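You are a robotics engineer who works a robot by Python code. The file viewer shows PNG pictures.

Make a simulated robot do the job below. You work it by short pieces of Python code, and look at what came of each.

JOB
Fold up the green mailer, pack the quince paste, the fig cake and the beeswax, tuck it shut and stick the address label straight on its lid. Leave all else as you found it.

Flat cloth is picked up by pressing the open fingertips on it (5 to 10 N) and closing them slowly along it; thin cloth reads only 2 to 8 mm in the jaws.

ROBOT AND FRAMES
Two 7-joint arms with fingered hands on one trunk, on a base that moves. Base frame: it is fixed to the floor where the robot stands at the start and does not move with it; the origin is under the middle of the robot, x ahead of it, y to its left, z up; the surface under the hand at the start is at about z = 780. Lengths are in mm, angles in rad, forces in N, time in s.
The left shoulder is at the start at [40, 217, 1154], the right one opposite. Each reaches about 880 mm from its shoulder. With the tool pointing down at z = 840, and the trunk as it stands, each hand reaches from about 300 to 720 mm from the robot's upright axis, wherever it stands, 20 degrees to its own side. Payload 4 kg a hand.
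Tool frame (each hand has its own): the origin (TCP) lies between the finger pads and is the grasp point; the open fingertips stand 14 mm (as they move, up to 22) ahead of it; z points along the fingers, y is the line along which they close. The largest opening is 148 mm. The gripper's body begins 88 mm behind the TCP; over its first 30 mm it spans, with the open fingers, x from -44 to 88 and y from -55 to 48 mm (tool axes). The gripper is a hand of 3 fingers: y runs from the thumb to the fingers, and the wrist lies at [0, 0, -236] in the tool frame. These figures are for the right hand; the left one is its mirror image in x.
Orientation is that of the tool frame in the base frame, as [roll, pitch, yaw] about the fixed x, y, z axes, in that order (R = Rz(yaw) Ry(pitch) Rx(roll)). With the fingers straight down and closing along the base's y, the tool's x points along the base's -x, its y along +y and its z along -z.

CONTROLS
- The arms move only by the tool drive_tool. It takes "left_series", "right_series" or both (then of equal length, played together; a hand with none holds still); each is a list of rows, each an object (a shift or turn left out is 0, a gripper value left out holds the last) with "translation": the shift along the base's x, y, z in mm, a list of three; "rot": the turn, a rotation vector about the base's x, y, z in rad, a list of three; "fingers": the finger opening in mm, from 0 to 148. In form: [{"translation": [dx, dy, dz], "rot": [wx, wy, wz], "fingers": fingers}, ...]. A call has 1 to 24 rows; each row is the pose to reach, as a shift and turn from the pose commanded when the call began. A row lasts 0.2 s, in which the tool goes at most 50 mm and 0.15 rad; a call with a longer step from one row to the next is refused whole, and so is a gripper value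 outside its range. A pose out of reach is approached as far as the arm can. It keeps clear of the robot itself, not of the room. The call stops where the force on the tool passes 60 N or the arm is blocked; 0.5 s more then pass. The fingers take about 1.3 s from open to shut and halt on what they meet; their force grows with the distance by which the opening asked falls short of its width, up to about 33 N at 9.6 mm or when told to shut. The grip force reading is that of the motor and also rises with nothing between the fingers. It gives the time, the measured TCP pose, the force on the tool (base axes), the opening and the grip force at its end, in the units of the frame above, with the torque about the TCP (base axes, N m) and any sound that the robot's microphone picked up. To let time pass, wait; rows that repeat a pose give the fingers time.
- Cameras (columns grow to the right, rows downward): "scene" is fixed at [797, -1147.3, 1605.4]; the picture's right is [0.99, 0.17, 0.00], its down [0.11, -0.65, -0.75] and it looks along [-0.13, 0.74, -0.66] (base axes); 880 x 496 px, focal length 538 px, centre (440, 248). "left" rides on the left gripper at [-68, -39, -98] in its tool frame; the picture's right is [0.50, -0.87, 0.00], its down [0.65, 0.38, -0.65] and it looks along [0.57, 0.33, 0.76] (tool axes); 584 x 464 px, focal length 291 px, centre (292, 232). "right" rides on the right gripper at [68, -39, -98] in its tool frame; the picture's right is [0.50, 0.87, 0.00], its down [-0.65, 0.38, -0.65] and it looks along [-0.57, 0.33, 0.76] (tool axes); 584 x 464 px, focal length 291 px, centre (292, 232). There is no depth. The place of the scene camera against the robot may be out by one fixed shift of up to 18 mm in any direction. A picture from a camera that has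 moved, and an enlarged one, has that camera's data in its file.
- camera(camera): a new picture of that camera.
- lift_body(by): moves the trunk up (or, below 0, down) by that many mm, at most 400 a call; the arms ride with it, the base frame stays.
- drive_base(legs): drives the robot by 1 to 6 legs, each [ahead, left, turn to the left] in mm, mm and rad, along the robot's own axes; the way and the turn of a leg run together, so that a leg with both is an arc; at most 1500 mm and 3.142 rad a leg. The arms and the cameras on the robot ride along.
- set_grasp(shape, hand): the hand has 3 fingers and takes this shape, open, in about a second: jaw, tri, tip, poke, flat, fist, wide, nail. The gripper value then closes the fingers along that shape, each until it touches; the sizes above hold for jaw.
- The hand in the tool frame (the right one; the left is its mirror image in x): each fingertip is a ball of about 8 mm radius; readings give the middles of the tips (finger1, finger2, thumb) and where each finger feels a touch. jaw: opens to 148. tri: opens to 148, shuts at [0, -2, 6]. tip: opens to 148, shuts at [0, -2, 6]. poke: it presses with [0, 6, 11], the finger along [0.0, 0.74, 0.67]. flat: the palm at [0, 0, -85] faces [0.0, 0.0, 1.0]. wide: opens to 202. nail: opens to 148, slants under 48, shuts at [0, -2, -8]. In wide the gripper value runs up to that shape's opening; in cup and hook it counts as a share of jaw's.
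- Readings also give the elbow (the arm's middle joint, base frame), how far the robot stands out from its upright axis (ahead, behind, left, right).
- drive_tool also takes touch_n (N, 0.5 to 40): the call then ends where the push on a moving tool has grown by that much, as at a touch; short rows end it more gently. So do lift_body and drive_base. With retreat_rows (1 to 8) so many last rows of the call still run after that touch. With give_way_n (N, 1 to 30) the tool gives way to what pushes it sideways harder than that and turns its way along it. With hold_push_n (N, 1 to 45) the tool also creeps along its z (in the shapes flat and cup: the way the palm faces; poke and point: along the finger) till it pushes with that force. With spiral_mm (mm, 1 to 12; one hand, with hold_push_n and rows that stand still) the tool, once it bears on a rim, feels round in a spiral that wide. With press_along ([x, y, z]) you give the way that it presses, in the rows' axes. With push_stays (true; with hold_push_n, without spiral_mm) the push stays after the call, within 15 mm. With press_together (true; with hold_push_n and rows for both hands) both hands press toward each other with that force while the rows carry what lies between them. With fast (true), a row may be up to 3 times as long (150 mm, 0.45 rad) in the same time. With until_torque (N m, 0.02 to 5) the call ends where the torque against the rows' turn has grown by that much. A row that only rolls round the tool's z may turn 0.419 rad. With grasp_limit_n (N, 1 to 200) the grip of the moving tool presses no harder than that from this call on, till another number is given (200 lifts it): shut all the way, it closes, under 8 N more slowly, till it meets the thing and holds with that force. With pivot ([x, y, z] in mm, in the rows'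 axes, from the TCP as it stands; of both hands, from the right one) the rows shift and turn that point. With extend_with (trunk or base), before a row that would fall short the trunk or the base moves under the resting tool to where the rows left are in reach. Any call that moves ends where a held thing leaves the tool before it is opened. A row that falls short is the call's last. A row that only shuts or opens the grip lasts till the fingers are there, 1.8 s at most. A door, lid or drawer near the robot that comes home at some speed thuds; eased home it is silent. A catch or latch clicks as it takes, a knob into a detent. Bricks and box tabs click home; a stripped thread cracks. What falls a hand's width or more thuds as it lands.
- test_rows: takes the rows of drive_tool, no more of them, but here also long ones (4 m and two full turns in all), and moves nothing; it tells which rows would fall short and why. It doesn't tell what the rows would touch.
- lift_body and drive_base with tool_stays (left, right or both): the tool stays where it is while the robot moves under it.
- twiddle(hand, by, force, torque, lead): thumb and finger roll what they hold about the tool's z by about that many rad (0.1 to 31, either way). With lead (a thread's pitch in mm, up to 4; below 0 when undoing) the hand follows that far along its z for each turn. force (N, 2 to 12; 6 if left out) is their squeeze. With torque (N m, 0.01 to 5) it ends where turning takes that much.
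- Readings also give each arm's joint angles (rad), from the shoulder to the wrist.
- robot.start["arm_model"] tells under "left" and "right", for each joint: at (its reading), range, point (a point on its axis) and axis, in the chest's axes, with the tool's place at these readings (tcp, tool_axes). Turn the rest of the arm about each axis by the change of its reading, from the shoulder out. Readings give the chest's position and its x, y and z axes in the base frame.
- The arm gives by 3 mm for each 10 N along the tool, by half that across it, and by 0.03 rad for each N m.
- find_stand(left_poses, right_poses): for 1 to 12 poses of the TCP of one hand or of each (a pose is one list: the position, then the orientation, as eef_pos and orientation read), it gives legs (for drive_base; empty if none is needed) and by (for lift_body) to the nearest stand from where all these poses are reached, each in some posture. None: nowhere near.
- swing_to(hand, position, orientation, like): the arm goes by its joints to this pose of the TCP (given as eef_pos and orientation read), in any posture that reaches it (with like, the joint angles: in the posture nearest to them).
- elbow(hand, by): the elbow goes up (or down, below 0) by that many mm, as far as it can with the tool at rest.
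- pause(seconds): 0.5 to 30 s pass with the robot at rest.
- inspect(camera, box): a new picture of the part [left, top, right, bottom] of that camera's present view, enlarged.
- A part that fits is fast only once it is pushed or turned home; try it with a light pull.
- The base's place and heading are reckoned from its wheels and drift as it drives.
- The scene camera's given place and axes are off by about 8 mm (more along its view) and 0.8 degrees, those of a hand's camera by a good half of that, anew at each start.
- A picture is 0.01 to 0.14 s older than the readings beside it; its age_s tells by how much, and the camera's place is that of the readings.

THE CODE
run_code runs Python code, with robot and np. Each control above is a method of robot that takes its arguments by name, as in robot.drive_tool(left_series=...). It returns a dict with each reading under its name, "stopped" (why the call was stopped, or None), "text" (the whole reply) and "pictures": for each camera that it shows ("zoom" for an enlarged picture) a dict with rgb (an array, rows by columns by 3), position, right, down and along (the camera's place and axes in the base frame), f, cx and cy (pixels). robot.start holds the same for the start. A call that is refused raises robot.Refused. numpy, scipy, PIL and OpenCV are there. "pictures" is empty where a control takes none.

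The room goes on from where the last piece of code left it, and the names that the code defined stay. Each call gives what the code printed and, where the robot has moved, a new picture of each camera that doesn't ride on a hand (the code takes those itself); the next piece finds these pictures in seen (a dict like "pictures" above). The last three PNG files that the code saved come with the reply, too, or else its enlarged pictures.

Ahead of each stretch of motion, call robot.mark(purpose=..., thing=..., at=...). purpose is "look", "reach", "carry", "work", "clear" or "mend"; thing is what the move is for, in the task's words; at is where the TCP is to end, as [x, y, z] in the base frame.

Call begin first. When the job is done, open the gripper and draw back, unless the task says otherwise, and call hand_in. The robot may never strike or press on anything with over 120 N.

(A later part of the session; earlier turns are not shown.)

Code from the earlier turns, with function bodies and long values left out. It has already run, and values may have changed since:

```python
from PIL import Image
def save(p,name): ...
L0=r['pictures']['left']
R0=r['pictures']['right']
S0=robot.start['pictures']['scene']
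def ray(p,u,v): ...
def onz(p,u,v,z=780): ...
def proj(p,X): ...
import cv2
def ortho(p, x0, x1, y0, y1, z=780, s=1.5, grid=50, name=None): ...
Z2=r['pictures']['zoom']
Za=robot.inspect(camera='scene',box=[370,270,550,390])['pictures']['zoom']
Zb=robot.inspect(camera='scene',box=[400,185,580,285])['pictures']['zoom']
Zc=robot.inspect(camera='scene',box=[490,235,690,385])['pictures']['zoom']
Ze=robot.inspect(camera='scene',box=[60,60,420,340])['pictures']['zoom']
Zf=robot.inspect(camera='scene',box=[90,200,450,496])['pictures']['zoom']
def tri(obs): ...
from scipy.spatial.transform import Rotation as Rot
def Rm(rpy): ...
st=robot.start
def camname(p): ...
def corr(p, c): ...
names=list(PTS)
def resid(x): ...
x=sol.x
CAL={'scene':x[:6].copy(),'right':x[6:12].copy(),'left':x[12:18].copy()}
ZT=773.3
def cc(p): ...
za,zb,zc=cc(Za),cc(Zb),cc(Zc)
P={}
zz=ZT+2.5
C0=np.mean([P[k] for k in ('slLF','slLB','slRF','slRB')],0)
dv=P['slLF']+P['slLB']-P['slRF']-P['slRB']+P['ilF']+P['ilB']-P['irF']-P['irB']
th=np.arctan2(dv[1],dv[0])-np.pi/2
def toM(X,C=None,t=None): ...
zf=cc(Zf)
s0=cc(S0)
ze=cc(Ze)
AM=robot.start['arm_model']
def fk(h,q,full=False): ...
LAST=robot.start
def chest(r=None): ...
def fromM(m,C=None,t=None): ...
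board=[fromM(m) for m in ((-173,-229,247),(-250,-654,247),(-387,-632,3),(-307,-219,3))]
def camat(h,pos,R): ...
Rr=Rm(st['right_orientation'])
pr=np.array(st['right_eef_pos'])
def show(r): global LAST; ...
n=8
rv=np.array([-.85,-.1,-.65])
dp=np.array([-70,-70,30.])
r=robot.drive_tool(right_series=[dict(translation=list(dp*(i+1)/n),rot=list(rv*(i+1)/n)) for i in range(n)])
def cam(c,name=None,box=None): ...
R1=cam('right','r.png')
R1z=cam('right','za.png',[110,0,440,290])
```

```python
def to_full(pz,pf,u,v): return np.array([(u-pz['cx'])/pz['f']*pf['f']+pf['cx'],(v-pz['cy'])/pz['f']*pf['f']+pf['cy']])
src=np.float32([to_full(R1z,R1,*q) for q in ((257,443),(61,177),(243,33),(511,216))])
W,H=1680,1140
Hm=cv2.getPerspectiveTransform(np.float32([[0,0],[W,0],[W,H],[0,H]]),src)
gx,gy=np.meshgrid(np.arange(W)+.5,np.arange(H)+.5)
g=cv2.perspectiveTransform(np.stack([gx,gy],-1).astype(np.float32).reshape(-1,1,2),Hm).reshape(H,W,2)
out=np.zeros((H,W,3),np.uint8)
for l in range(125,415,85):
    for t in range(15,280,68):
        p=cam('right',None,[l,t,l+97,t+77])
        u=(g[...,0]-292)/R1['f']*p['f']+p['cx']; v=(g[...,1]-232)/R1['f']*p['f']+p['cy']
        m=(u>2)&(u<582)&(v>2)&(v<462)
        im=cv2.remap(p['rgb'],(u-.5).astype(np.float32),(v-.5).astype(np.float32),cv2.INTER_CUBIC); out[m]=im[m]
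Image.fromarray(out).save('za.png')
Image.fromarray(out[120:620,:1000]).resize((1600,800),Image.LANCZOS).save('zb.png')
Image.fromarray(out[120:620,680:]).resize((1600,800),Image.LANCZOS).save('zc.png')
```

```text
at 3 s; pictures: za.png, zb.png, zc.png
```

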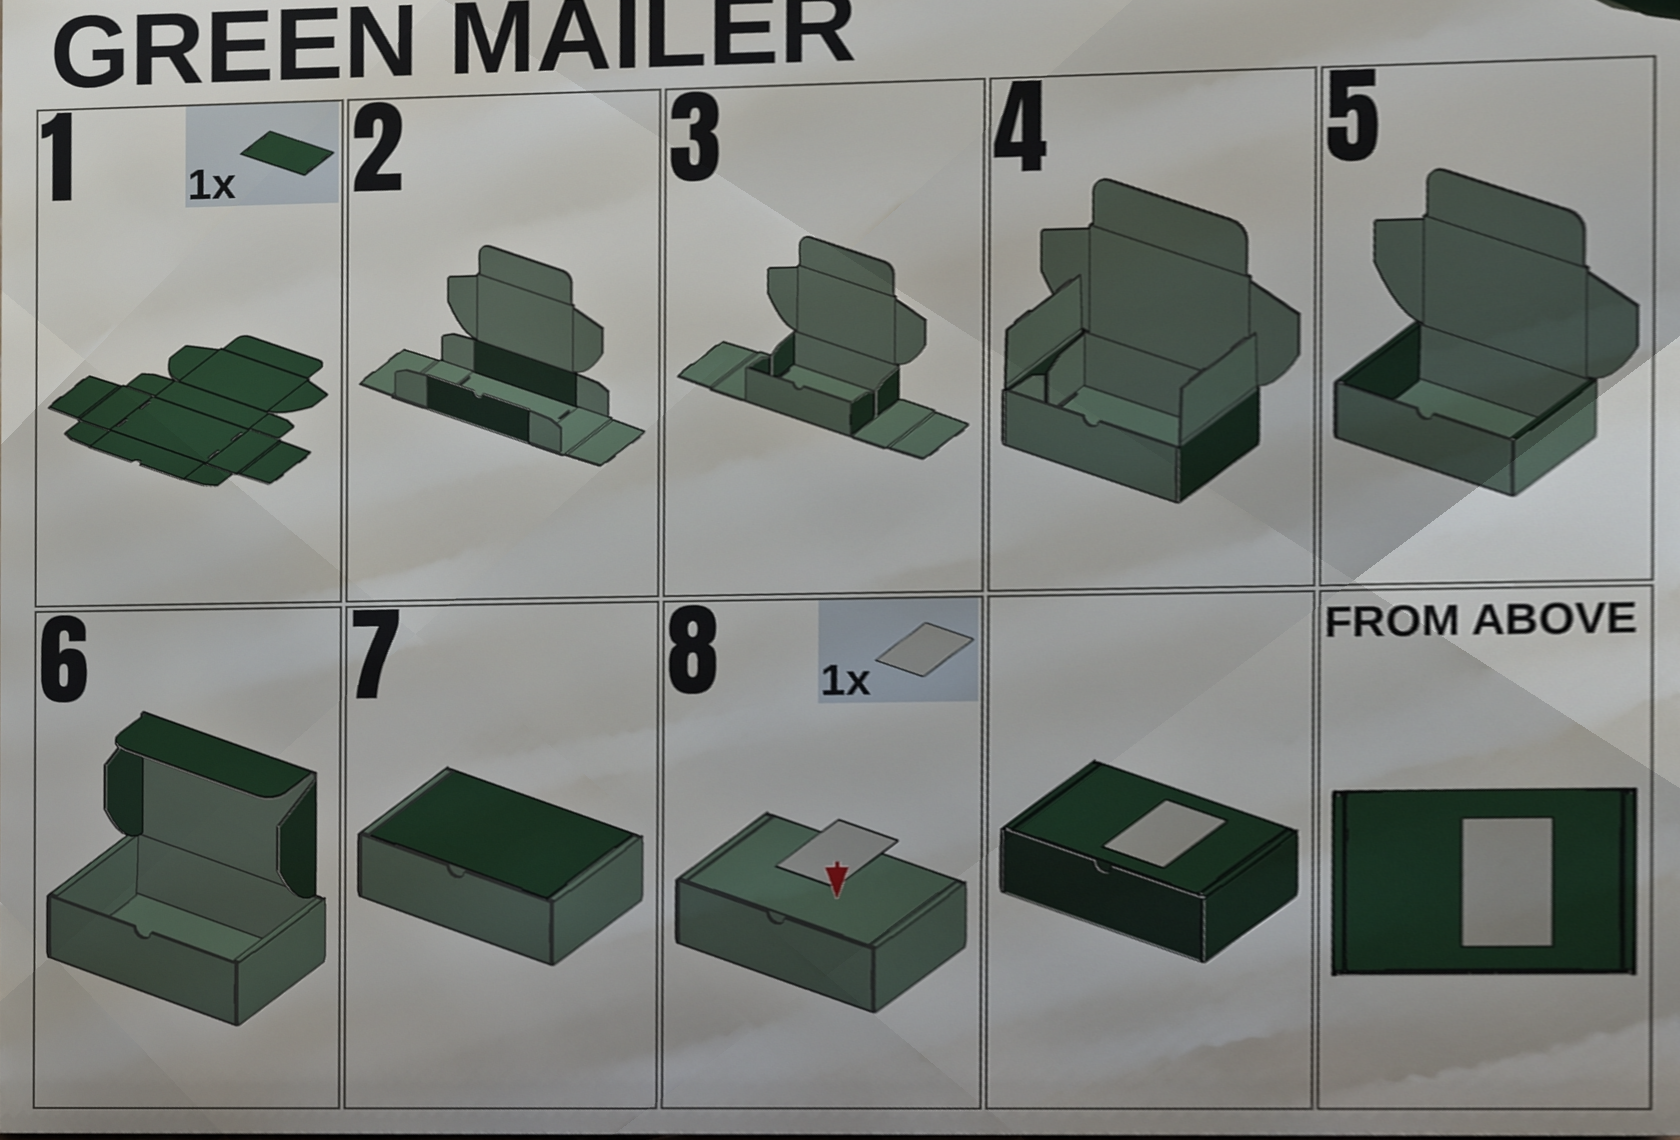

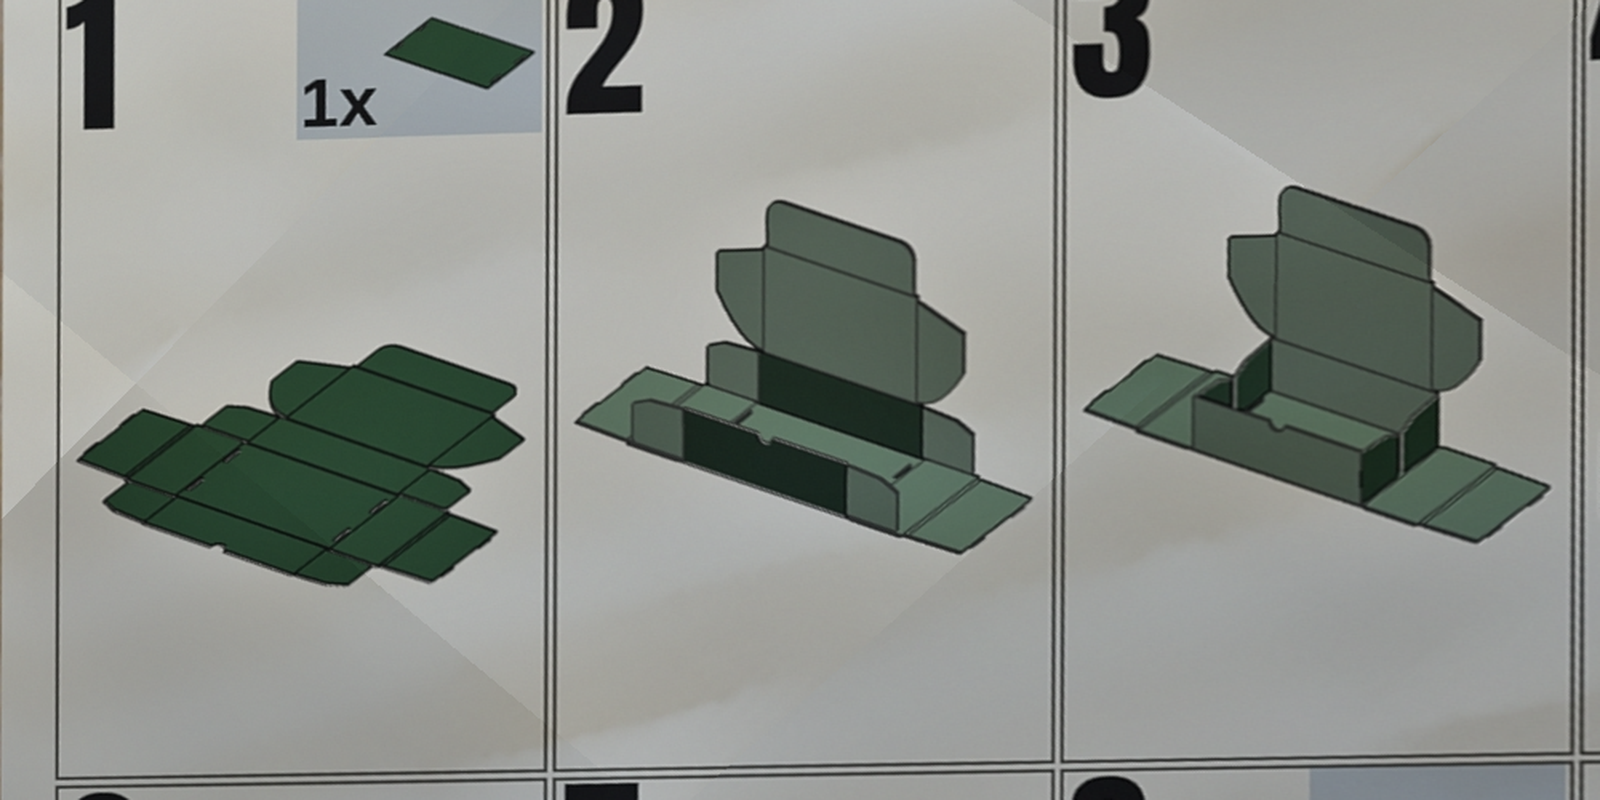

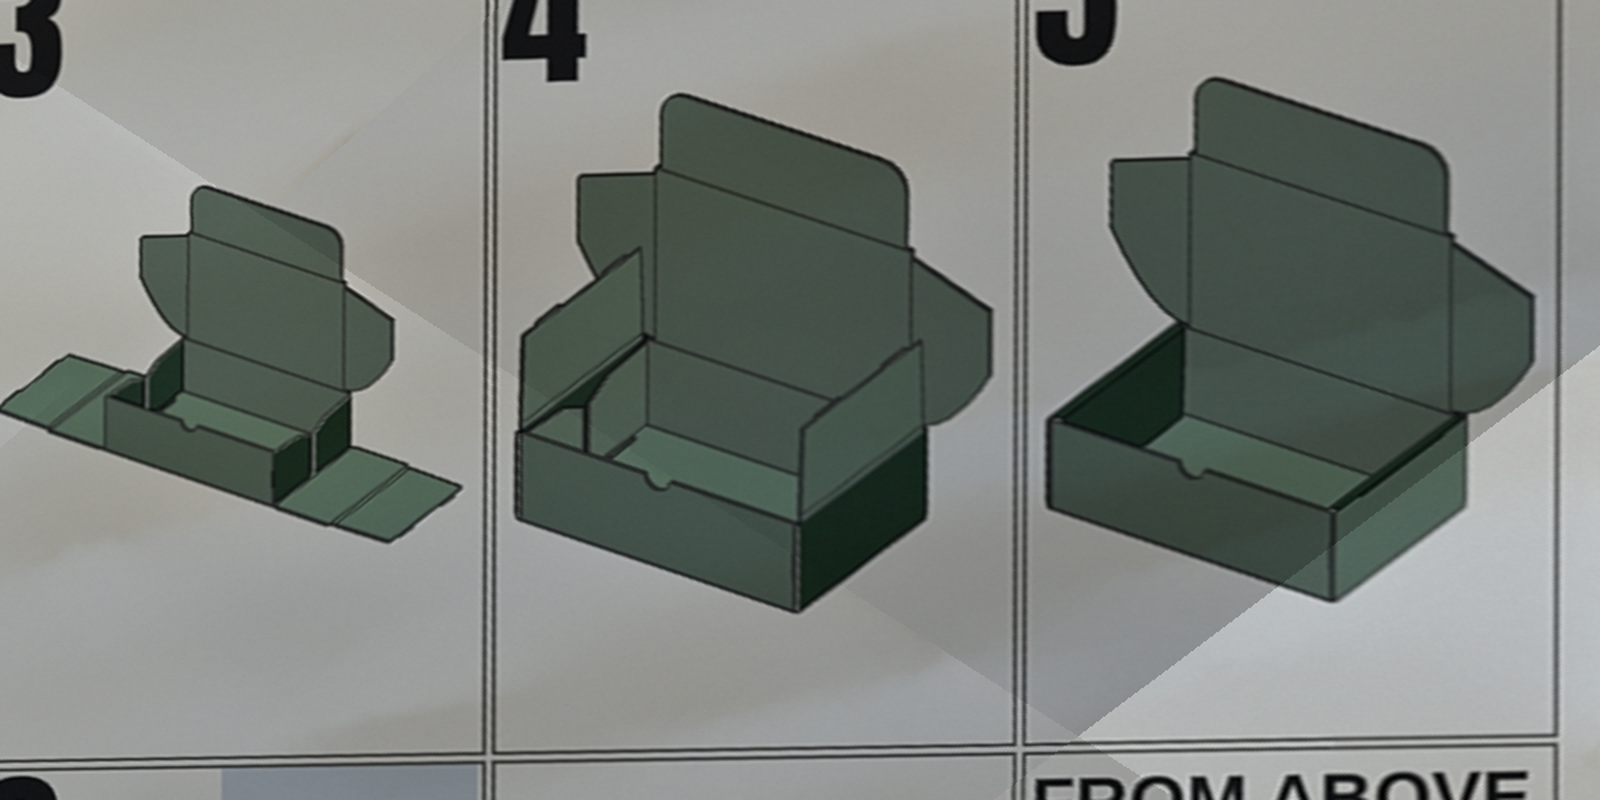

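```python
import time
for n,a,b in (('topR',(257,443),(567,39)),('topL',(61,177),(179,329)),('botL',(243,33),(196,404))):
    X,e=tri([(cc(R1z),*a),(zf,*b)]); print(n,toM(X),e)
print('botR',toM(onz(cc(R1z),511,216,ZT+3)),'corner',toM(onz(cc(R1z),430,355,ZT+3)))
z2=cc(Z2)
print('disp bottom',[toM(onz(z2,*q,ZT)) for q in ((236,267),(398,322),(496,224))])
print('disp top',[toM(onz(z2,*q,ZT+76)) for q in ((236,162),(404,211),(503,117),(338,68))])
print('fig',[toM(onz(z2,*q,ZT+20)) for q in ((573,236),(645,209),(759,290),(686,319))],[toM(onz(z2,*q,ZT)) for q in ((573,259),(683,343),(757,313))])
Zq=cam('scene','za.png',[280,195,360,255]); Zw=cam('scene','zb.png',[360,365,450,425])
Zs=cam('scene','zc.png',[60,40,340,330])
```

```text
topR [-159.3 -249.5  265.2] [array([0.4, 2. ]), array([-1.4,  0.8])]
topL [-243.  -655.1  251.8] [array([-1.8, -1.5]), array([3.3, 0.7])]
botL [-381.3 -632.5    7.4] [array([-0.9, -1.2]), array([1.7, 0.2])]
botR [-306.6 -226.4    3. ] corner [-119.1 -258.4    3. ]
disp bottom [array([-263.2,  324.2,    0. ]), array([-156.4,  310.7,    0. ]), array([-142.8,  429.8,    0. ])]
disp top [array([-258. ,  314.6,   76. ]), array([-153.4,  305.8,   76. ]), array([-140.2,  422.4,   76. ]), array([-248.6,  435.8,   76. ])]
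fig [array([-87.6, 405.6,  20. ]), array([-59.3, 450.4,  20. ]), array([ 25.5, 395.6,  20. ]), array([ -2.8, 351.3,  20. ])] [array([-88.6, 412.7,   0. ]), array([ -4.3, 357.1,   0. ]), array([ 24.7, 402.9,   0. ])]
at 3 s; pictures: za.png, zb.png, zc.png
```

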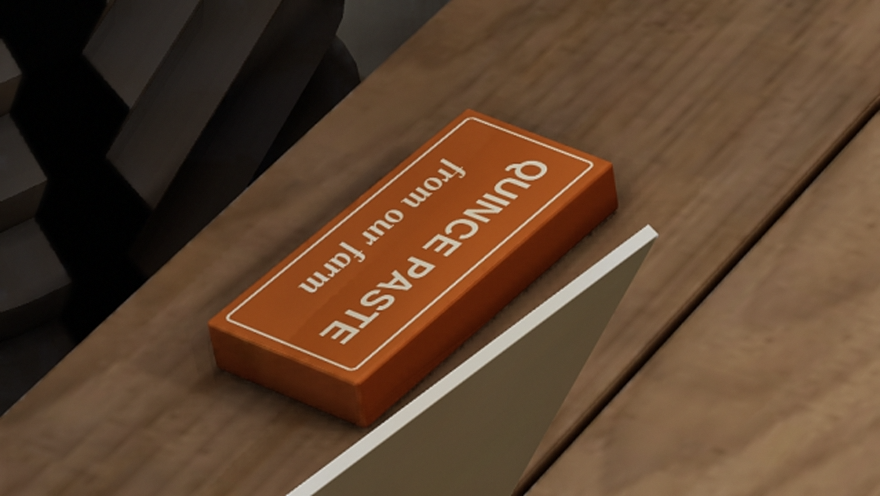

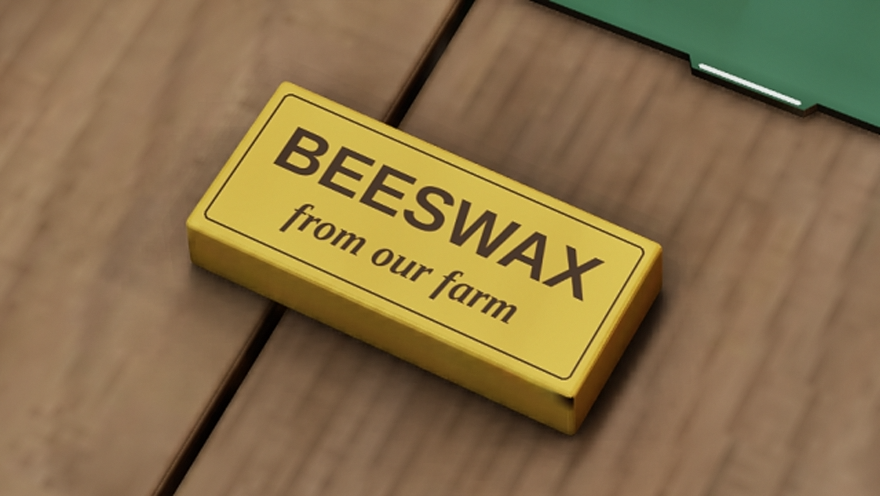

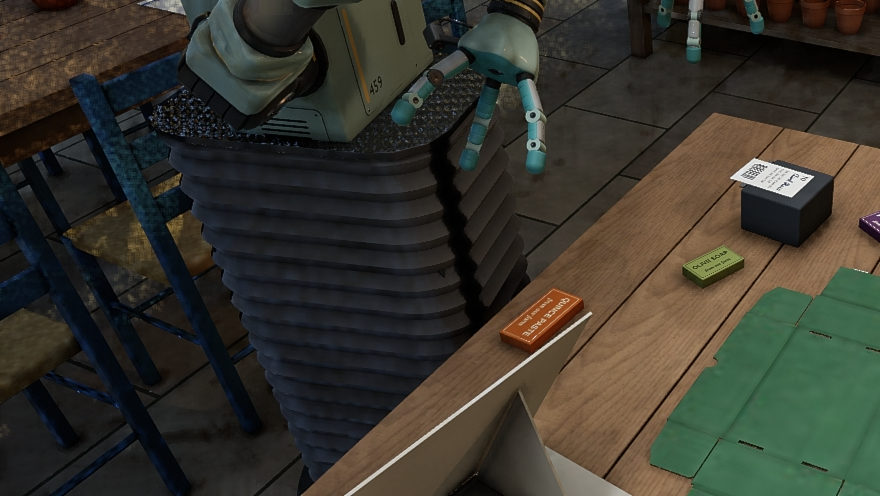

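```python
zs=cc(Zs)
a=ortho(zs,-350,350,-300,300,z=1000,s=.9); b=ortho(zs,-350,350,-300,300,z=1025,s=.9)
Image.fromarray(np.hstack([a,b])).save('za.png')
La=cam('left','zb.png',[300,100,500,300])
zq,zw=cc(Zq),cc(Zw)
for hgt in (18,20,22,24):
    print(hgt,'quince',[toM(onz(zq,*q,ZT+hgt)) for q in ((208,323),(468,109),(613,164),(360,386))],'wax',[toM(onz(zw,*q,ZT+hgt)) for q in ((186,224),(284,81),(662,245),(574,398))])
print('q bottom',[toM(onz(zq,*q,ZT)) for q in ((216,367),(364,428),(619,208))],'w bottom',[toM(onz(zw,*q,ZT)) for q in ((190,261),(573,436),(662,288))])
l0=cc(L0)
for z in (300,500,700,770,900): 
    print(z,[proj(l0,[x_,y_,z]) for x_,y_ in ((212,100),(180,160),(0,190),(212,-100))])
```

```text
18 quince [array([-448.5,  -79.4,   18. ]), array([-438.5,   39.3,   18. ]), array([-382.7,   34. ,   18. ]), array([-391.8,  -84.9,   18. ])] wax [array([ -47.7, -383.6,   18. ]), array([ -46.4, -342.5,   18. ]), array([  47.5, -346. ,   18. ]), array([  46.6, -387. ,   18. ])]
20 quince [array([-446.7,  -81.3,   20. ]), array([-436.7,   37.2,   20. ]), array([-381.1,   31.9,   20. ]), array([-390.2,  -86.7,   20. ])] wax [array([ -46.9, -384.7,   20. ]), array([ -45.6, -343.7,   20. ]), array([  48.1, -347.3,   20. ]), array([  47.2, -388.1,   20. ])]
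22 quince [array([-444.8,  -83.2,   22. ]), array([-434.9,   35. ,   22. ]), array([-379.4,   29.7,   22. ]), array([-388.5,  -88.6,   22. ])] wax [array([ -46.1, -385.8,   22. ]), array([ -44.8, -344.9,   22. ]), array([  48.7, -348.5,   22. ]), array([  47.8, -389.3,   22. ])]
24 quince [array([-443.,  -85.,   24.]), array([-433.1,   32.9,   24. ]), array([-377.8,   27.6,   24. ]), array([-386.8,  -90.4,   24. ])] wax [array([ -45.2, -387. ,   24. ]), array([ -44. , -346.1,   24. ]), array([  49.3, -349.7,   24. ]), array([  48.4, -390.4,   24. ])]
q bottom [array([-450.3,  -78.5,    0. ]), array([-394.9,  -83.4,   -0. ]), array([-383.8,   35.1,    0. ])] w bottom [array([ -49.7, -381.4,    0. ]), array([  45. , -385.2,    0. ]), array([  46.7, -344.9,    0. ])]
300 [array([371.2, 113.3]), array([356.2, 132.5]), array([367.5, 180.8]), array([441.3,  75.8])]
500 [array([388.2, 141.8]), array([369.3, 163.4]), array([380.9, 216.2]), array([476.5,  98.3])]
700 [array([414.5, 185.7]), array([389.1, 210.1]), array([400. , 266.8]), array([533.6, 134.6])]
770 [array([427.5, 207.3]), array([398.6, 232.6]), array([408.8, 290.1]), array([563. , 153.3])]
900 [array([460.5, 262.6]), array([422.4, 288.7]), array([429.7, 345.1]), array([641.7, 203.5])]
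at 3 s; pictures: za.png, zb.png
```

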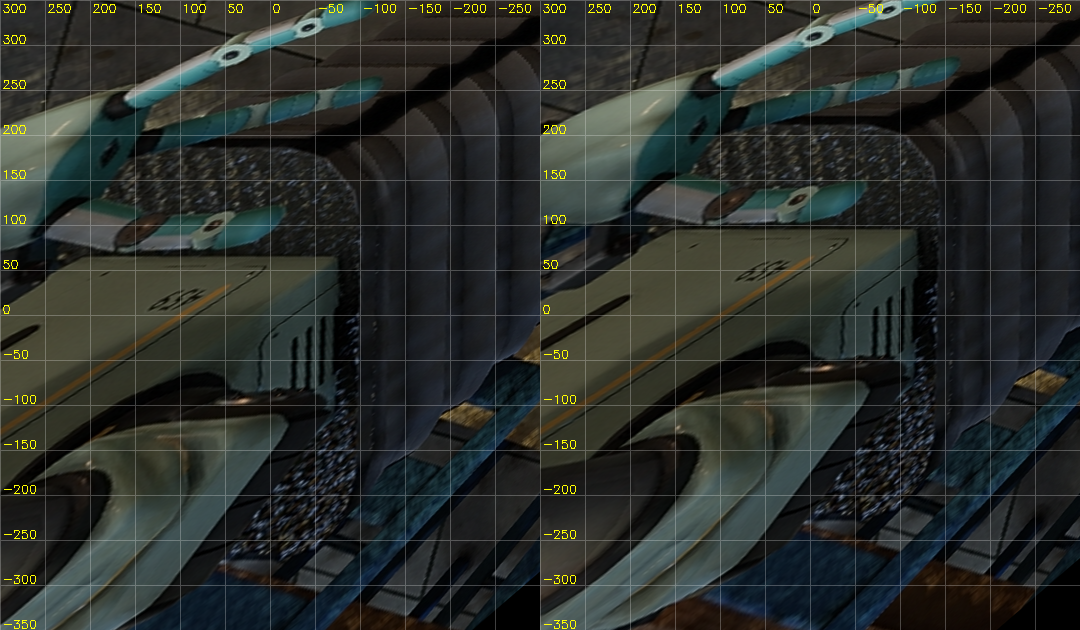

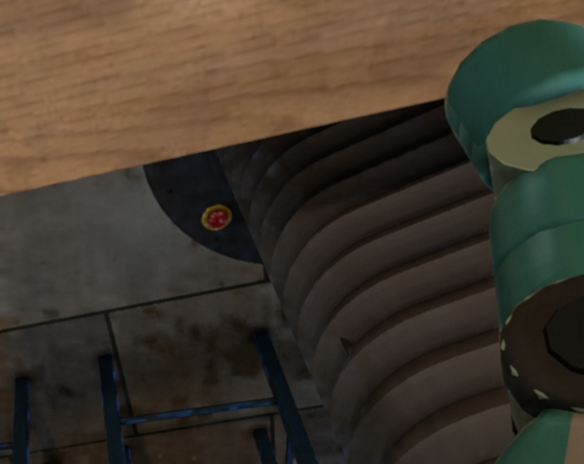

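```python
def rrect(xf,xb,hw,r,n=8):
    pts=[]
    for cx,cy,a0 in ((xf-r,hw-r,0),(xb+r,hw-r,90),(xb+r,-hw+r,180),(xf-r,-hw+r,270)):
        for a in np.radians(np.linspace(a0,a0+90,n)): pts.append((cx+r*np.cos(a),cy+r*np.sin(a)))
    return pts
def overlay(p,polys,name,closed=True,col=(255,0,0),sc=1):
    im=cv2.resize(p['rgb'].copy(),None,fx=sc,fy=sc,interpolation=cv2.INTER_CUBIC)
    q=cc(p)
    for pl in polys:
        if min((np.array(X)-q['position'])@q['along'] for X in pl)<5: continue
        a=np.array([proj(q,X) for X in pl])*sc
        cv2.polylines(im,[np.round(a*16).astype(np.int32)],closed,col,1,cv2.LINE_AA,4)
    Image.fromarray(im).save(name)
polys=[[(a,b+2,z) for a,b in rrect(220,-250,145,80)] for z in (1025,900,773,600,400)]
overlay(Zs,polys,'za.png',sc=1.5); overlay(L0,polys[1:],'zb.png',sc=2)
```

```text
at 3 s; pictures: za.png, zb.png
```

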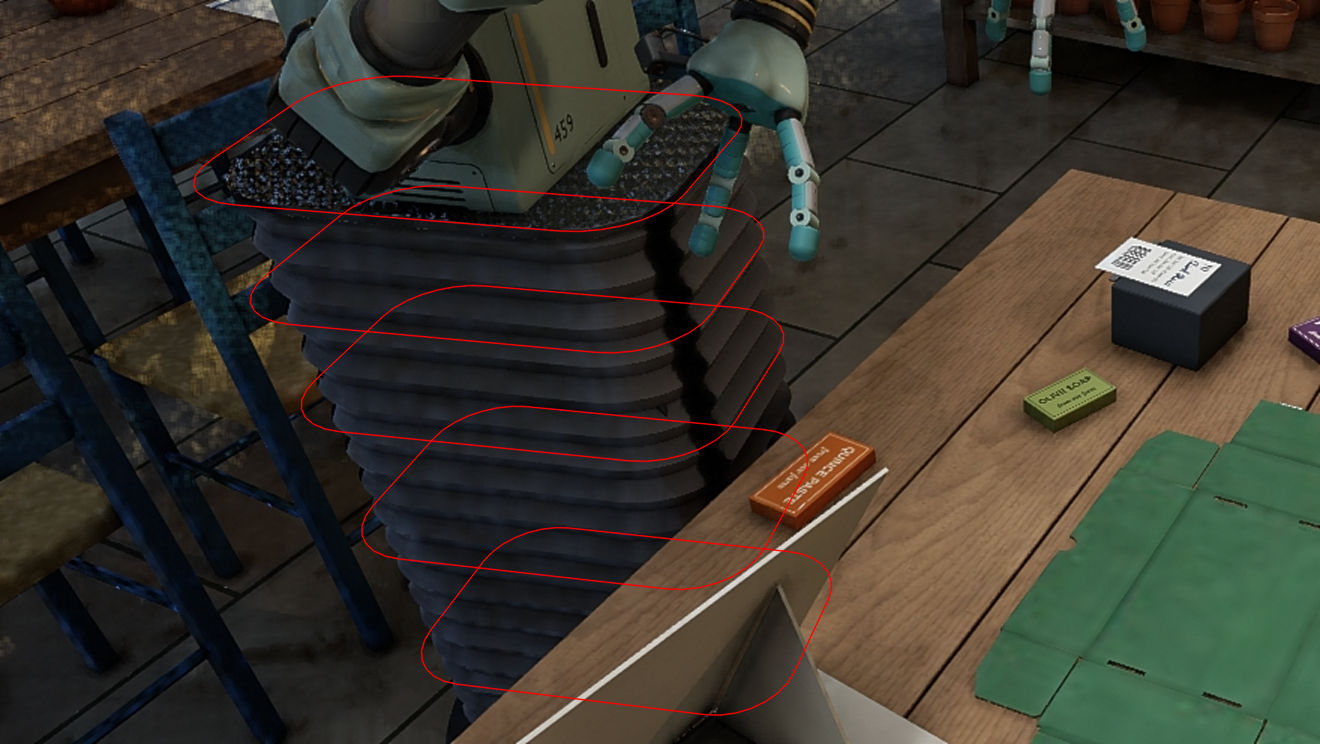

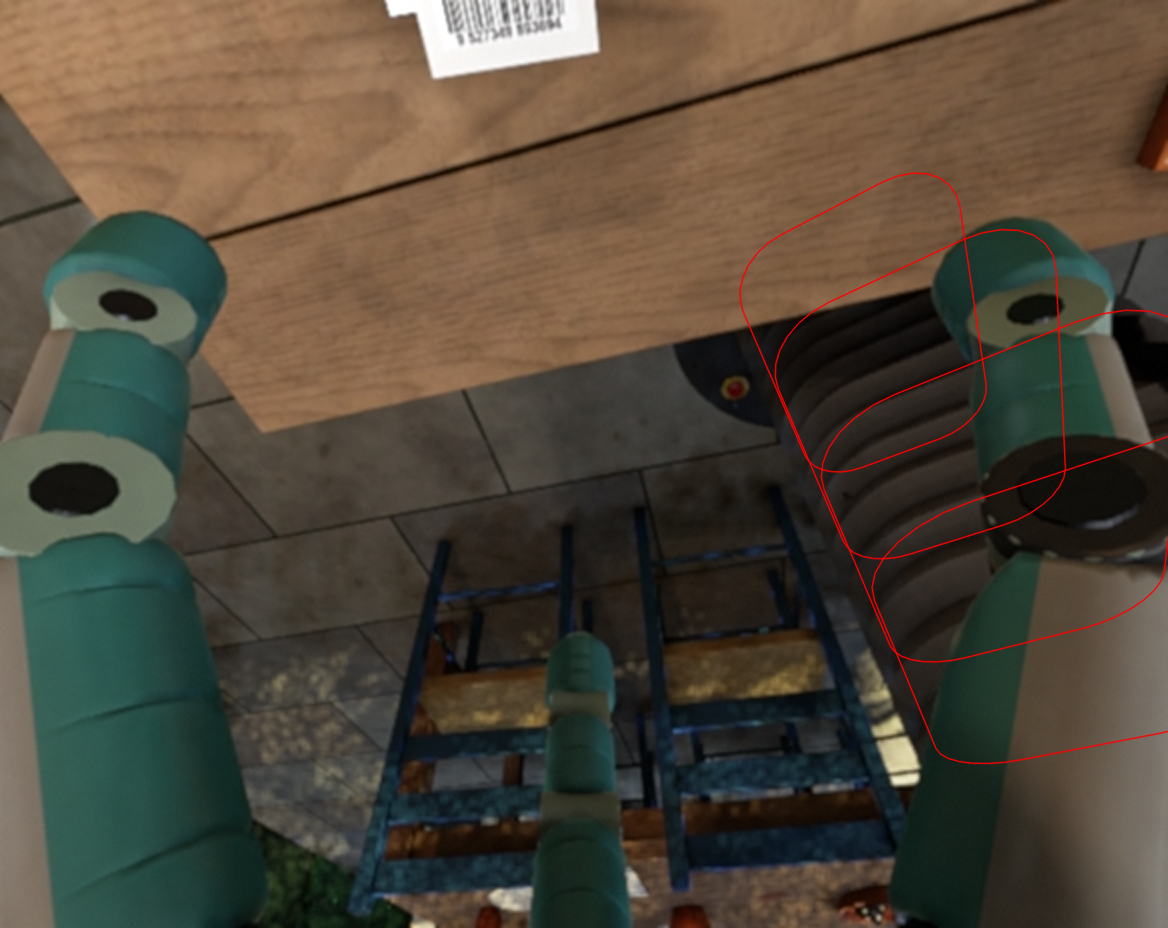

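```python
for h in ('left','right'):
    q=np.array(AM[h]['at'])
    for q4 in (0.035,0.2,0.35,0.5,0.8,1.2,2.0,2.5):
        q[3]=q4; p,R,pts=fk(h,q,True); print(h,q4,round(np.linalg.norm(pts[5]-pts[1]),1),round(np.linalg.norm(pts[5]-p),1),end='; ')
    print()
# finger joints from the right camera (open jaw)
cT=camat('right',np.zeros(3),np.eye(3))
def onplane(p,u,v,n,d):
    o,r_=ray(p,u,v); n=np.array(n,float); return o+r_*(d-o@n)/(r_@n)
for q in ((89,121),(75,196)): print(onplane(cT,*q,[1,0,0],9))
for t in ([0,-82,6],[71,41,6],[-71,41,6]): print(proj(cT,t))
print(robot.find_stand(left_poses=[list(fromM((120,260,60)))+[np.pi,-1.0,np.pi/2-0.6]])['text'])
Zh=cam('scene','za.png',[215,0,365,150])
Zw2=cam('scene','zb.png',[520,225,640,295])
a=ortho(cc(Zw2),850,1120,-330,-40,z=ZT+2,s=3,grid=0,name='zc.png')
```

```text
left 0.035 643.9 235.7; left 0.2 645.8 235.7; left 0.35 643.8 235.7; left 0.5 638.3 235.7; left 0.8 616.6 235.7; left 1.2 566.8 235.7; left 2.0 404.8 235.7; left 2.5 272.8 235.7; 
right 0.035 643.9 235.7; right 0.2 645.8 235.7; right 0.35 643.8 235.7; right 0.5 638.2 235.7; right 0.8 616.6 235.7; right 1.2 566.8 235.7; right 2.0 404.8 235.7; right 2.5 272.8 235.7; 
[  9.  -76.4  -8.9]
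[  9.  -64.1 -40.5]
[ 91.2 119.5]
[491.6 119.6]
[291.7 316. ]
legs: [[75.0, -75.0, 0.0], [0.0, 0.0, -1.571]]
by: -200.0
at 3 s; pictures: scene, za.png, zb.png, zc.png
```

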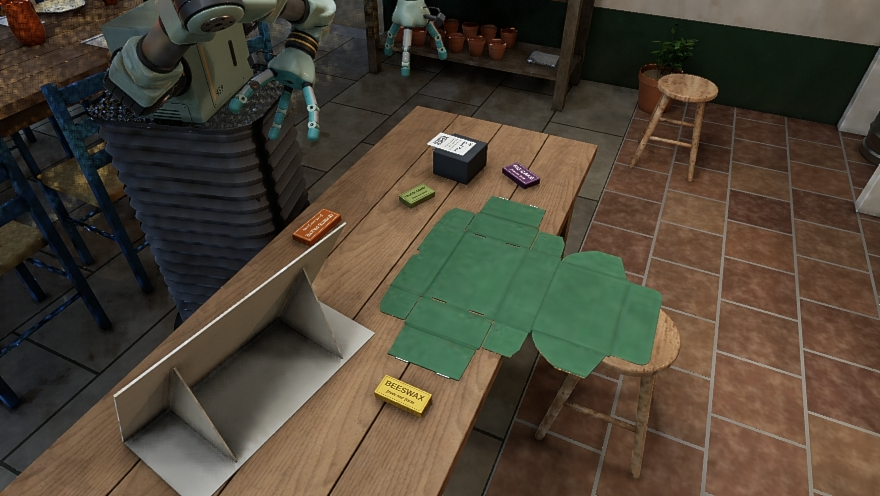

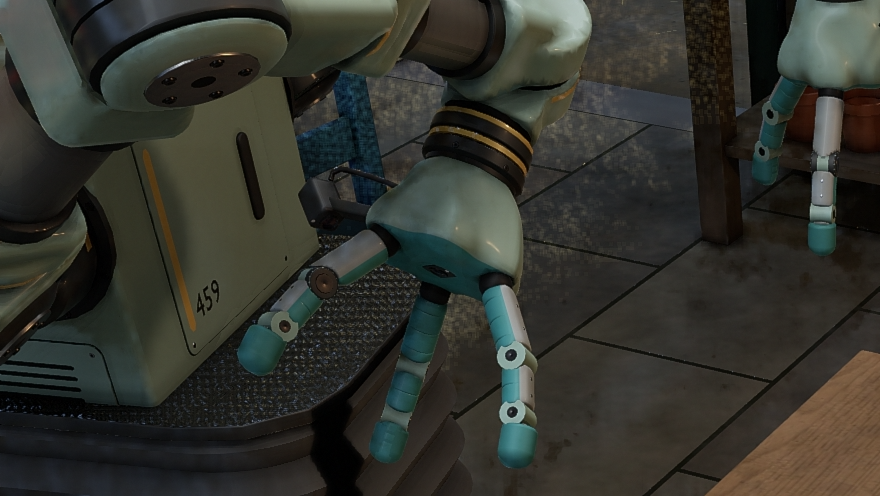

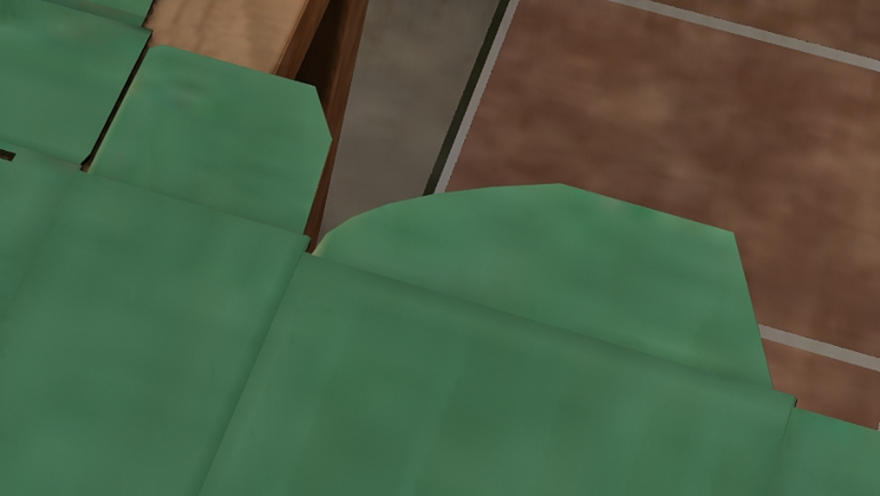

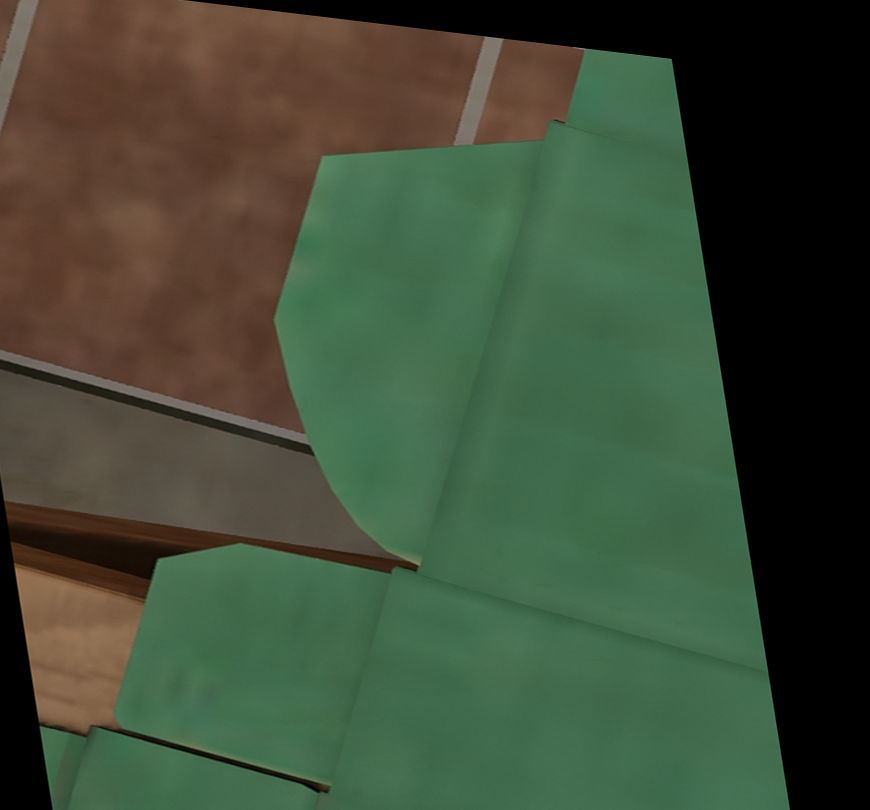

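```python
def T4(R=np.eye(3),t=(0,0,0)):
    T=np.eye(4);T[:3,:3]=R;T[:3,3]=t;return T
def hinge(p,a,deg):
    R=Rot.from_rotvec(np.array(a,float)*np.radians(deg)).as_matrix(); p=np.array(p,float); return T4(R,p-R@p)
def ap(T,P): P=np.array(P,float); return P@T[:3,:3].T+T[:3,3]
def mir(pl): return [(a,-b) for a,b in pl]
ear=[(85,121),(86,197),(141.5,198),(154.5,174),(158,121)]
wing=[(162,114),(171,135),(183,151),(199,165),(214,175),(229,184),(286,184),(310,114)]
FLAT={'base':[(-82,-124),(82,-124),(82,124),(-82,124)],
 'fw':[(-82,-122),(-160,-122),(-160,-11),(-149,0),(-160,11),(-160,122),(-82,122)],'bw':[(82,-122),(161,-122),(161,122),(82,122)],
 'eBL':ear,'eBR':mir(ear),'eFL':[(-a,b) for a,b in ear],'eFR':[(-a,-b) for a,b in ear],
 'sL':[(-82,124),(82,124),(82,204.5),(-82,204.5)],'pL':[(-78,204.5),(78,204.5),(78,211.5),(-78,211.5)],
 'iL':[(-78,211.5),(78,211.5),(75,288),(58,288),(56,291),(30,291),(28,288),(-28,288),(-30,291),(-56,291),(-58,288),(-75,288)],
 'lid':[(161,-114),(317.5,-114),(317.5,114),(161,114)],'wL':wing,'wR':mir(wing),
 'tuck':[(317.5,-110),(370,-110),(384,-104),(390,-90),(390,90),(384,104),(370,110),(317.5,110)]}
for k in 'spi': FLAT[k+'R']=mir(FLAT[k+'L'])
HZ=1.5
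HG={'fw':('base',(-82,0,HZ),(0,1,0)),'bw':('base',(82,0,HZ),(0,-1,0)),
 'eFL':('fw',(0,121,HZ),(1,0,0)),'eFR':('fw',(0,-121,HZ),(-1,0,0)),'eBL':('bw',(0,121,HZ),(1,0,0)),'eBR':('bw',(0,-121,HZ),(-1,0,0)),
 'sL':('base',(0,124,HZ),(1,0,0)),'pL':('sL',(0,204.5,HZ),(1,0,0)),'iL':('pL',(0,211.5,HZ),(1,0,0)),
 'sR':('base',(0,-124,HZ),(-1,0,0)),'pR':('sR',(0,-204.5,HZ),(-1,0,0)),'iR':('pR',(0,-211.5,HZ),(-1,0,0)),
 'lid':('bw',(161,0,HZ),(0,-1,0)),'wL':('lid',(0,114,HZ),(1,0,0)),'wR':('lid',(0,-114,HZ),(-1,0,0)),'tuck':('lid',(317.5,0,HZ),(0,-1,0))}
BOX=dict(u=0.,v=0.,yaw=0.,**{k:0. for k in HG})
def Rz(d): return Rot.from_euler('z',d,degrees=True).as_matrix()
def boxT(B):
    T={'base':T4(Rz(B['yaw']),(B['u'],B['v'],0))}
    for k,(par,p,a) in HG.items(): T[k]=T[par]@hinge(p,a,B[k])
    return T
def boxpolys(B,z=2.5):
    T=boxT(B); return {k:ap(T[k],[(a,b,z) for a,b in FLAT[k]]) for k in FLAT}
def seg_d(P,a,b):
    ab=b-a; t=np.clip(((P-a)@ab)/(ab@ab),0,1); return np.linalg.norm(P-a-t[:,None]*ab,axis=1)
def poly_d(P,T,pl):
    Q=(P-T[:3,3])@T[:3,:3]; pl=np.array(pl,float); q=Q[:,:2]
    d=np.min([seg_d(q,pl[i],pl[(i+1)%len(pl)]) for i in range(len(pl))],0)
    ins=np.zeros(len(q),bool)
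    for i in range(len(pl)):
        a,b=pl[i],pl[(i+1)%len(pl)]
        if a[1]!=b[1]: ins^=((a[1]>q[:,1])!=(b[1]>q[:,1]))&(q[:,0]<(b[0]-a[0])*(q[:,1]-a[1])/(b[1]-a[1])+a[0])
    d[ins]=0
    return np.hypot(d,Q[:,2]-HZ)-1.4
AZ={'f1':30,'f2':150,'th':-90}
def fdir(h,f):
    a=np.radians(AZ[f]); return np.array([np.cos(a)*(1 if h=='right' else -1),np.sin(a),0])
def fchain(w,shape='jaw'):
    # (r,z) of base, joint 2, joint 3, tip
    r=8+w/2; da=np.radians(18*w/148); tip=np.array([r,6.])
    j3=tip-16*np.array([np.sin(da),np.cos(da)]); b=np.array([38,-90.])
    L1,L2=56,34.2; d=j3-b; D=min(np.linalg.norm(d),L1+L2-.01); a=(L1**2-L2**2+D**2)/(2*D); hh=np.sqrt(max(L1**2-a*a,0)); e=d/np.linalg.norm(d)
    return [b,b+a*e+hh*np.array([e[1],-e[0]]),j3,tip]
def hand_spheres(h,w,shape='jaw'):
    P=[];Rr=[];N=[]
    ch=fchain(w,shape)
    for f in AZ:
        d=fdir(h,f); pts=[d*c[0]+[0,0,c[1]] for c in ch]
        for i,(n,rad) in enumerate(((6,11.5),(4,10),(3,9.5))):
            for t in np.arange(n)/n: P.append(pts[i]*(1-t)+pts[i+1]*t);Rr.append(rad);N.append(f)
        P.append(pts[3]);Rr.append(9);N.append(f+'tip')
        for z_,r_ in ((-105,32),(-125,26)): P.append(d*r_+[0,0,z_]);Rr.append(22);N.append('palm')
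    for z_,r_ in ((-120,35),(-150,38),(-175,38),(-205,48),(-236,58)): P.append([0,0,z_]);Rr.append(r_);N.append('wrist')
    s=1 if h=='right' else -1
    P.append([73*s,-42,-108]);Rr.append(22);N.append('cam')
    return np.array(P,float),np.array(Rr,float),np.array(N)
def prism(pl,z0,z1): return (np.array(pl,float),z0,z1)
OBST={'soap':prism([(-255,244),(-211,225),(-244,147),(-288,166)],0,20),'disp':prism([(-292,322),(-155,307),(-141,428),(-280,443)],0,79),
 'fig':prism([(-88,409),(-59,452),(25,399),(-3,354)],0,20),'wax':prism([(-48,-383),(-46,-343),(48,-346),(47,-387)],0,20),
 'quince':prism([(-448,-80),(-437,38),(-382,33),(-392,-85)],0,20),'bbase':prism([(-120,-257),(-307,-226),(-384,-632),(-197,-665)],0,4),
 'table':prism([(-490,690),(129,672),(131,-900),(-492,-900)],-60,0)}
BRD=np.array([(-159,-250,265),(-243,-660,262),(-384,-632,3),(-307,-226,3)],float)
ex=BRD[2]-BRD[3];ex/=np.linalg.norm(ex); ey=BRD[0]-BRD[3];ey-=ex*(ex@ey);ey/=np.linalg.norm(ey)
TBRD=T4(np.stack([ex,ey,np.cross(ex,ey)],1),BRD[3]); PBRD=((BRD-BRD[3])@TBRD[:3,:3])[:,:2]
def prism_d(P,o):
    pl,z0,z1=o; Q=P.copy();Q[:,2]=HZ; d=poly_d(Q,np.eye(4),pl)+1.4
    dz=np.maximum(P[:,2]-z1,z0-P[:,2]); return np.where((d<=1e-6),dz,np.hypot(d,np.maximum(dz,0)))
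def clear(h,pos,R,w,B=None,shape='jaw',thr=25,other=None):
    P,Rr,N=hand_spheres(h,w,shape); P=P@R.T+pos; out=[]
    D={k:prism_d(P,o) for k,o in OBST.items()}; D['board']=poly_d(P,TBRD,PBRD)
    if B is not None:
        T=boxT(B)
        for k in FLAT: D[k]=poly_d(P,T[k],FLAT[k])
    if other is not None:
        P2,R2,_=hand_spheres(other[0],other[3],other[4] if len(other)>4 else 'jaw'); P2=P2@other[2].T+other[1]
        D['other']=(np.linalg.norm(P[:,None]-P2[None],axis=2)-R2).min(1)
    for k,d in D.items():
        d=d-Rr
        for part in dict.fromkeys(n.replace('tip','') for n in N):
            m=np.array([n.replace('tip','')==part for n in N]); i=np.argmin(np.where(m,d,1e9))
            if d[i]<thr: out.append((round(float(d[i])),str(N[i]),k))
    return sorted(out)
def ori(h,az,slope,roll=0,low=None):
    # tool z at azimuth az (deg from +u, left positive), slope below horizontal. roll 0: thumb on top, or finger `low` lowest. roll>0: clockwise seen from the wrist
    a,s=np.radians([az,slope]); z=np.array([np.cos(a)*np.cos(s),np.sin(a)*np.cos(s),-np.sin(s)])
    dn=np.array([-np.cos(a)*np.sin(s),-np.sin(a)*np.sin(s),-np.cos(s)])
    R=np.stack([np.cross(dn,z),dn,z],1)
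    if low: d=fdir(h,low); R=R@Rz(90-np.degrees(np.arctan2(d[1],d[0])))
    return R@Rz(roll)
def tipT(h,f,w,shape='jaw'): c=fchain(w,shape)[3]; return fdir(h,f)*c[0]+[0,0,c[1]]
def shoulder(h,ax,hd,z): return np.r_[np.array(ax)+Rz(hd)[:2,:2]@[40,217*(1 if h=='left' else -1)],z]
def wrist(pos,R): return pos-236*R[:,2]
print(fchain(148),fchain(0))
B=dict(BOX,u=-45,v=42)
S=shoulder('left',(-745,60),-25,200)
for az,sl,ro in ((-12,22,-45),(-15,22,-45),(-15,25,-45),(-20,20,-35),(-10,25,-60)):
    R=ori('left',az,sl,ro,'f2'); f=R@(fdir('left','f2')*np.sin(.36)+[0,0,np.cos(.36)])
    for tp in ((186,246,-15),(190,205,-15)):
        pos=np.array(tp)-R@tipT('left','f2',148)
        print(az,sl,ro,tp,'f',f*10,'reach',round(np.linalg.norm(wrist(pos,R)-S)),wrist(pos,R),clear('left',pos,R,148,B))
```

```text
[array([ 38., -90.]), array([ 66.3, -41.7]), array([77.1, -9.2]), array([82.,  6.])] [array([ 38., -90.]), array([ 32. , -34.3]), array([  8., -10.]), array([8., 6.])]
-12 22 -45 (186, 246, -15) f [ 7.1 -4.  -5.8] reach 630 [ -0.2 344.9 129.4] [(12, 'f2', 'table'), (15, 'f2', 'wL')]
-12 22 -45 (190, 205, -15) f [ 7.1 -4.  -5.8] reach 628 [  3.8 303.9 129.4] [(-9, 'f2', 'wL'), (15, 'f2', 'table')]
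-15 22 -45 (186, 246, -15) f [ 6.8 -4.4 -5.8] reach 637 [  5.3 354.5 129.4] [(13, 'f2', 'table'), (15, 'f2', 'wL')]
-15 22 -45 (190, 205, -15) f [ 6.8 -4.4 -5.8] reach 635 [  9.3 313.5 129.4] [(-9, 'f2', 'wL'), (16, 'f2', 'table')]
-15 25 -45 (186, 246, -15) f [ 6.5 -4.3 -6.2] reach 643 [ 12.8 352.4 139.8] [(15, 'f2', 'wL'), (16, 'f2', 'table')]
-15 25 -45 (190, 205, -15) f [ 6.5 -4.3 -6.2] reach 641 [ 16.8 311.4 139.8] [(-10, 'f2', 'wL'), (19, 'f2', 'table')]
-20 20 -35 (186, 246, -15) f [ 6.6 -4.6 -5.9] reach 642 [ 10.  360.1 130.9] [(14, 'f2', 'table'), (15, 'f2', 'wL')]
-20 20 -35 (190, 205, -15) f [ 6.6 -4.6 -5.9] reach 640 [ 14.  319.1 130.9] [(-9, 'f2', 'wL'), (17, 'f2', 'table')]
-10 25 -60 (186, 246, -15) f [ 7.1 -4.3 -5.6] reach 631 [ -0.6 351.  124.4] [(11, 'f2', 'table'), (15, 'f2', 'wL'), (23, 'f1', 'table')]
-10 25 -60 (190, 205, -15) f [ 7.1 -4.3 -5.6] reach 629 [  3.4 310.  124.4] [(-8, 'f2', 'wL'), (14, 'f2', 'table')]
at 3 s; pictures: none, as the robot has not moved
```

```python
def base_leg(axM,hd):
    x0_,y0_,h0=LAST['robot x, y, heading']; tgt=fromM((axM[0],axM[1],0))[:2]; dth=th+np.radians(hd)-h0
    d=Rz(-np.degrees(h0))[:2,:2]@(tgt-[x0_,y0_])
    V=np.eye(2) if abs(dth)<1e-4 else np.array([[np.sin(dth),-(1-np.cos(dth))],[1-np.cos(dth),np.sin(dth)]])/dth
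    a=np.linalg.solve(V,d); return [float(a[0]),float(a[1]),float(dth)]
def base_now():
    x0_,y0_,h0=LAST['robot x, y, heading']; return toM(np.array([x0_,y0_,ZT]))[:2],np.degrees(h0-th)
print('edge by right cam',[toM(onz(cc(R0),*q,ZT)) for q in ((432,3),(466,66))],'left cam',[toM(onz(cc(L0),*q,ZT)) for q in ((131,215),(400,161))])
leg=base_leg((-749,130),-25); print(leg)
robot.mark(purpose='reach',thing='the green mailer',at=list(fromM((-194,88,186))))
r=robot.drive_base(legs=[leg]); show(r); print(base_now())
r=robot.lift_body(by=-115); show(r); print(r['chest position'],r['chest axes'],r['stands out'],r['left_elbow'],r['right_elbow'])
Lp=cam('left','l.png'); Rp=cam('right','r.png')
```

```text
edge by right cam [array([-491.8,   31.2,    0. ]), array([-492.8,  118.7,    0. ])] left cam [array([-489.5,  692.8,    0. ]), array([-501.3,  235.6,    0. ])]
[27.811542494349258, 95.21051013586174, -0.7149989245462829]
t 5.1 stopped: None
  left M [-198.    94.4  308.2] F [0.5, 0.0, -0.1] w 148.0 g 0.0 q [2.1, 0.59, -1.89, 1.58, -1.75, 1.9, -1.27]
  right M [-545.7 -247.7  341. ] F [-0.7, 0.4, 0.2] w 148.0 g 0.1 q [2.3, 0.42, -2.06, 2.12, -2.07, 2.63, 2.59]
   []
(array([-747.9,  125.2]), np.float64(-23.68225869015816))
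t 7.2 stopped: None
  left M [-197.8   95.2  194.7] F [0.7, -0.2, -0.8] w 148.0 g 0.1 q [2.1, 0.59, -1.89, 1.57, -1.75, 1.9, -1.27]
  right M [-544.7 -248.   226.9] F [-0.2, -0.3, 0.4] w 148.0 g 0.1 q [2.3, 0.42, -2.06, 2.12, -2.07, 2.63, 2.59]
   []
[60.7, 74.5, 1040.8] [[0.7719, -0.6358, -0.0042], [0.6358, 0.7719, -0.0003], [0.0034, -0.0024, 1.0]] [611.0, 276.0, 474.0, 412.0] [556.2, 179.7, 1196.6] [74.6, -378.6, 1259.0]
at 7 s; pictures: scene, l.png, r.png
```

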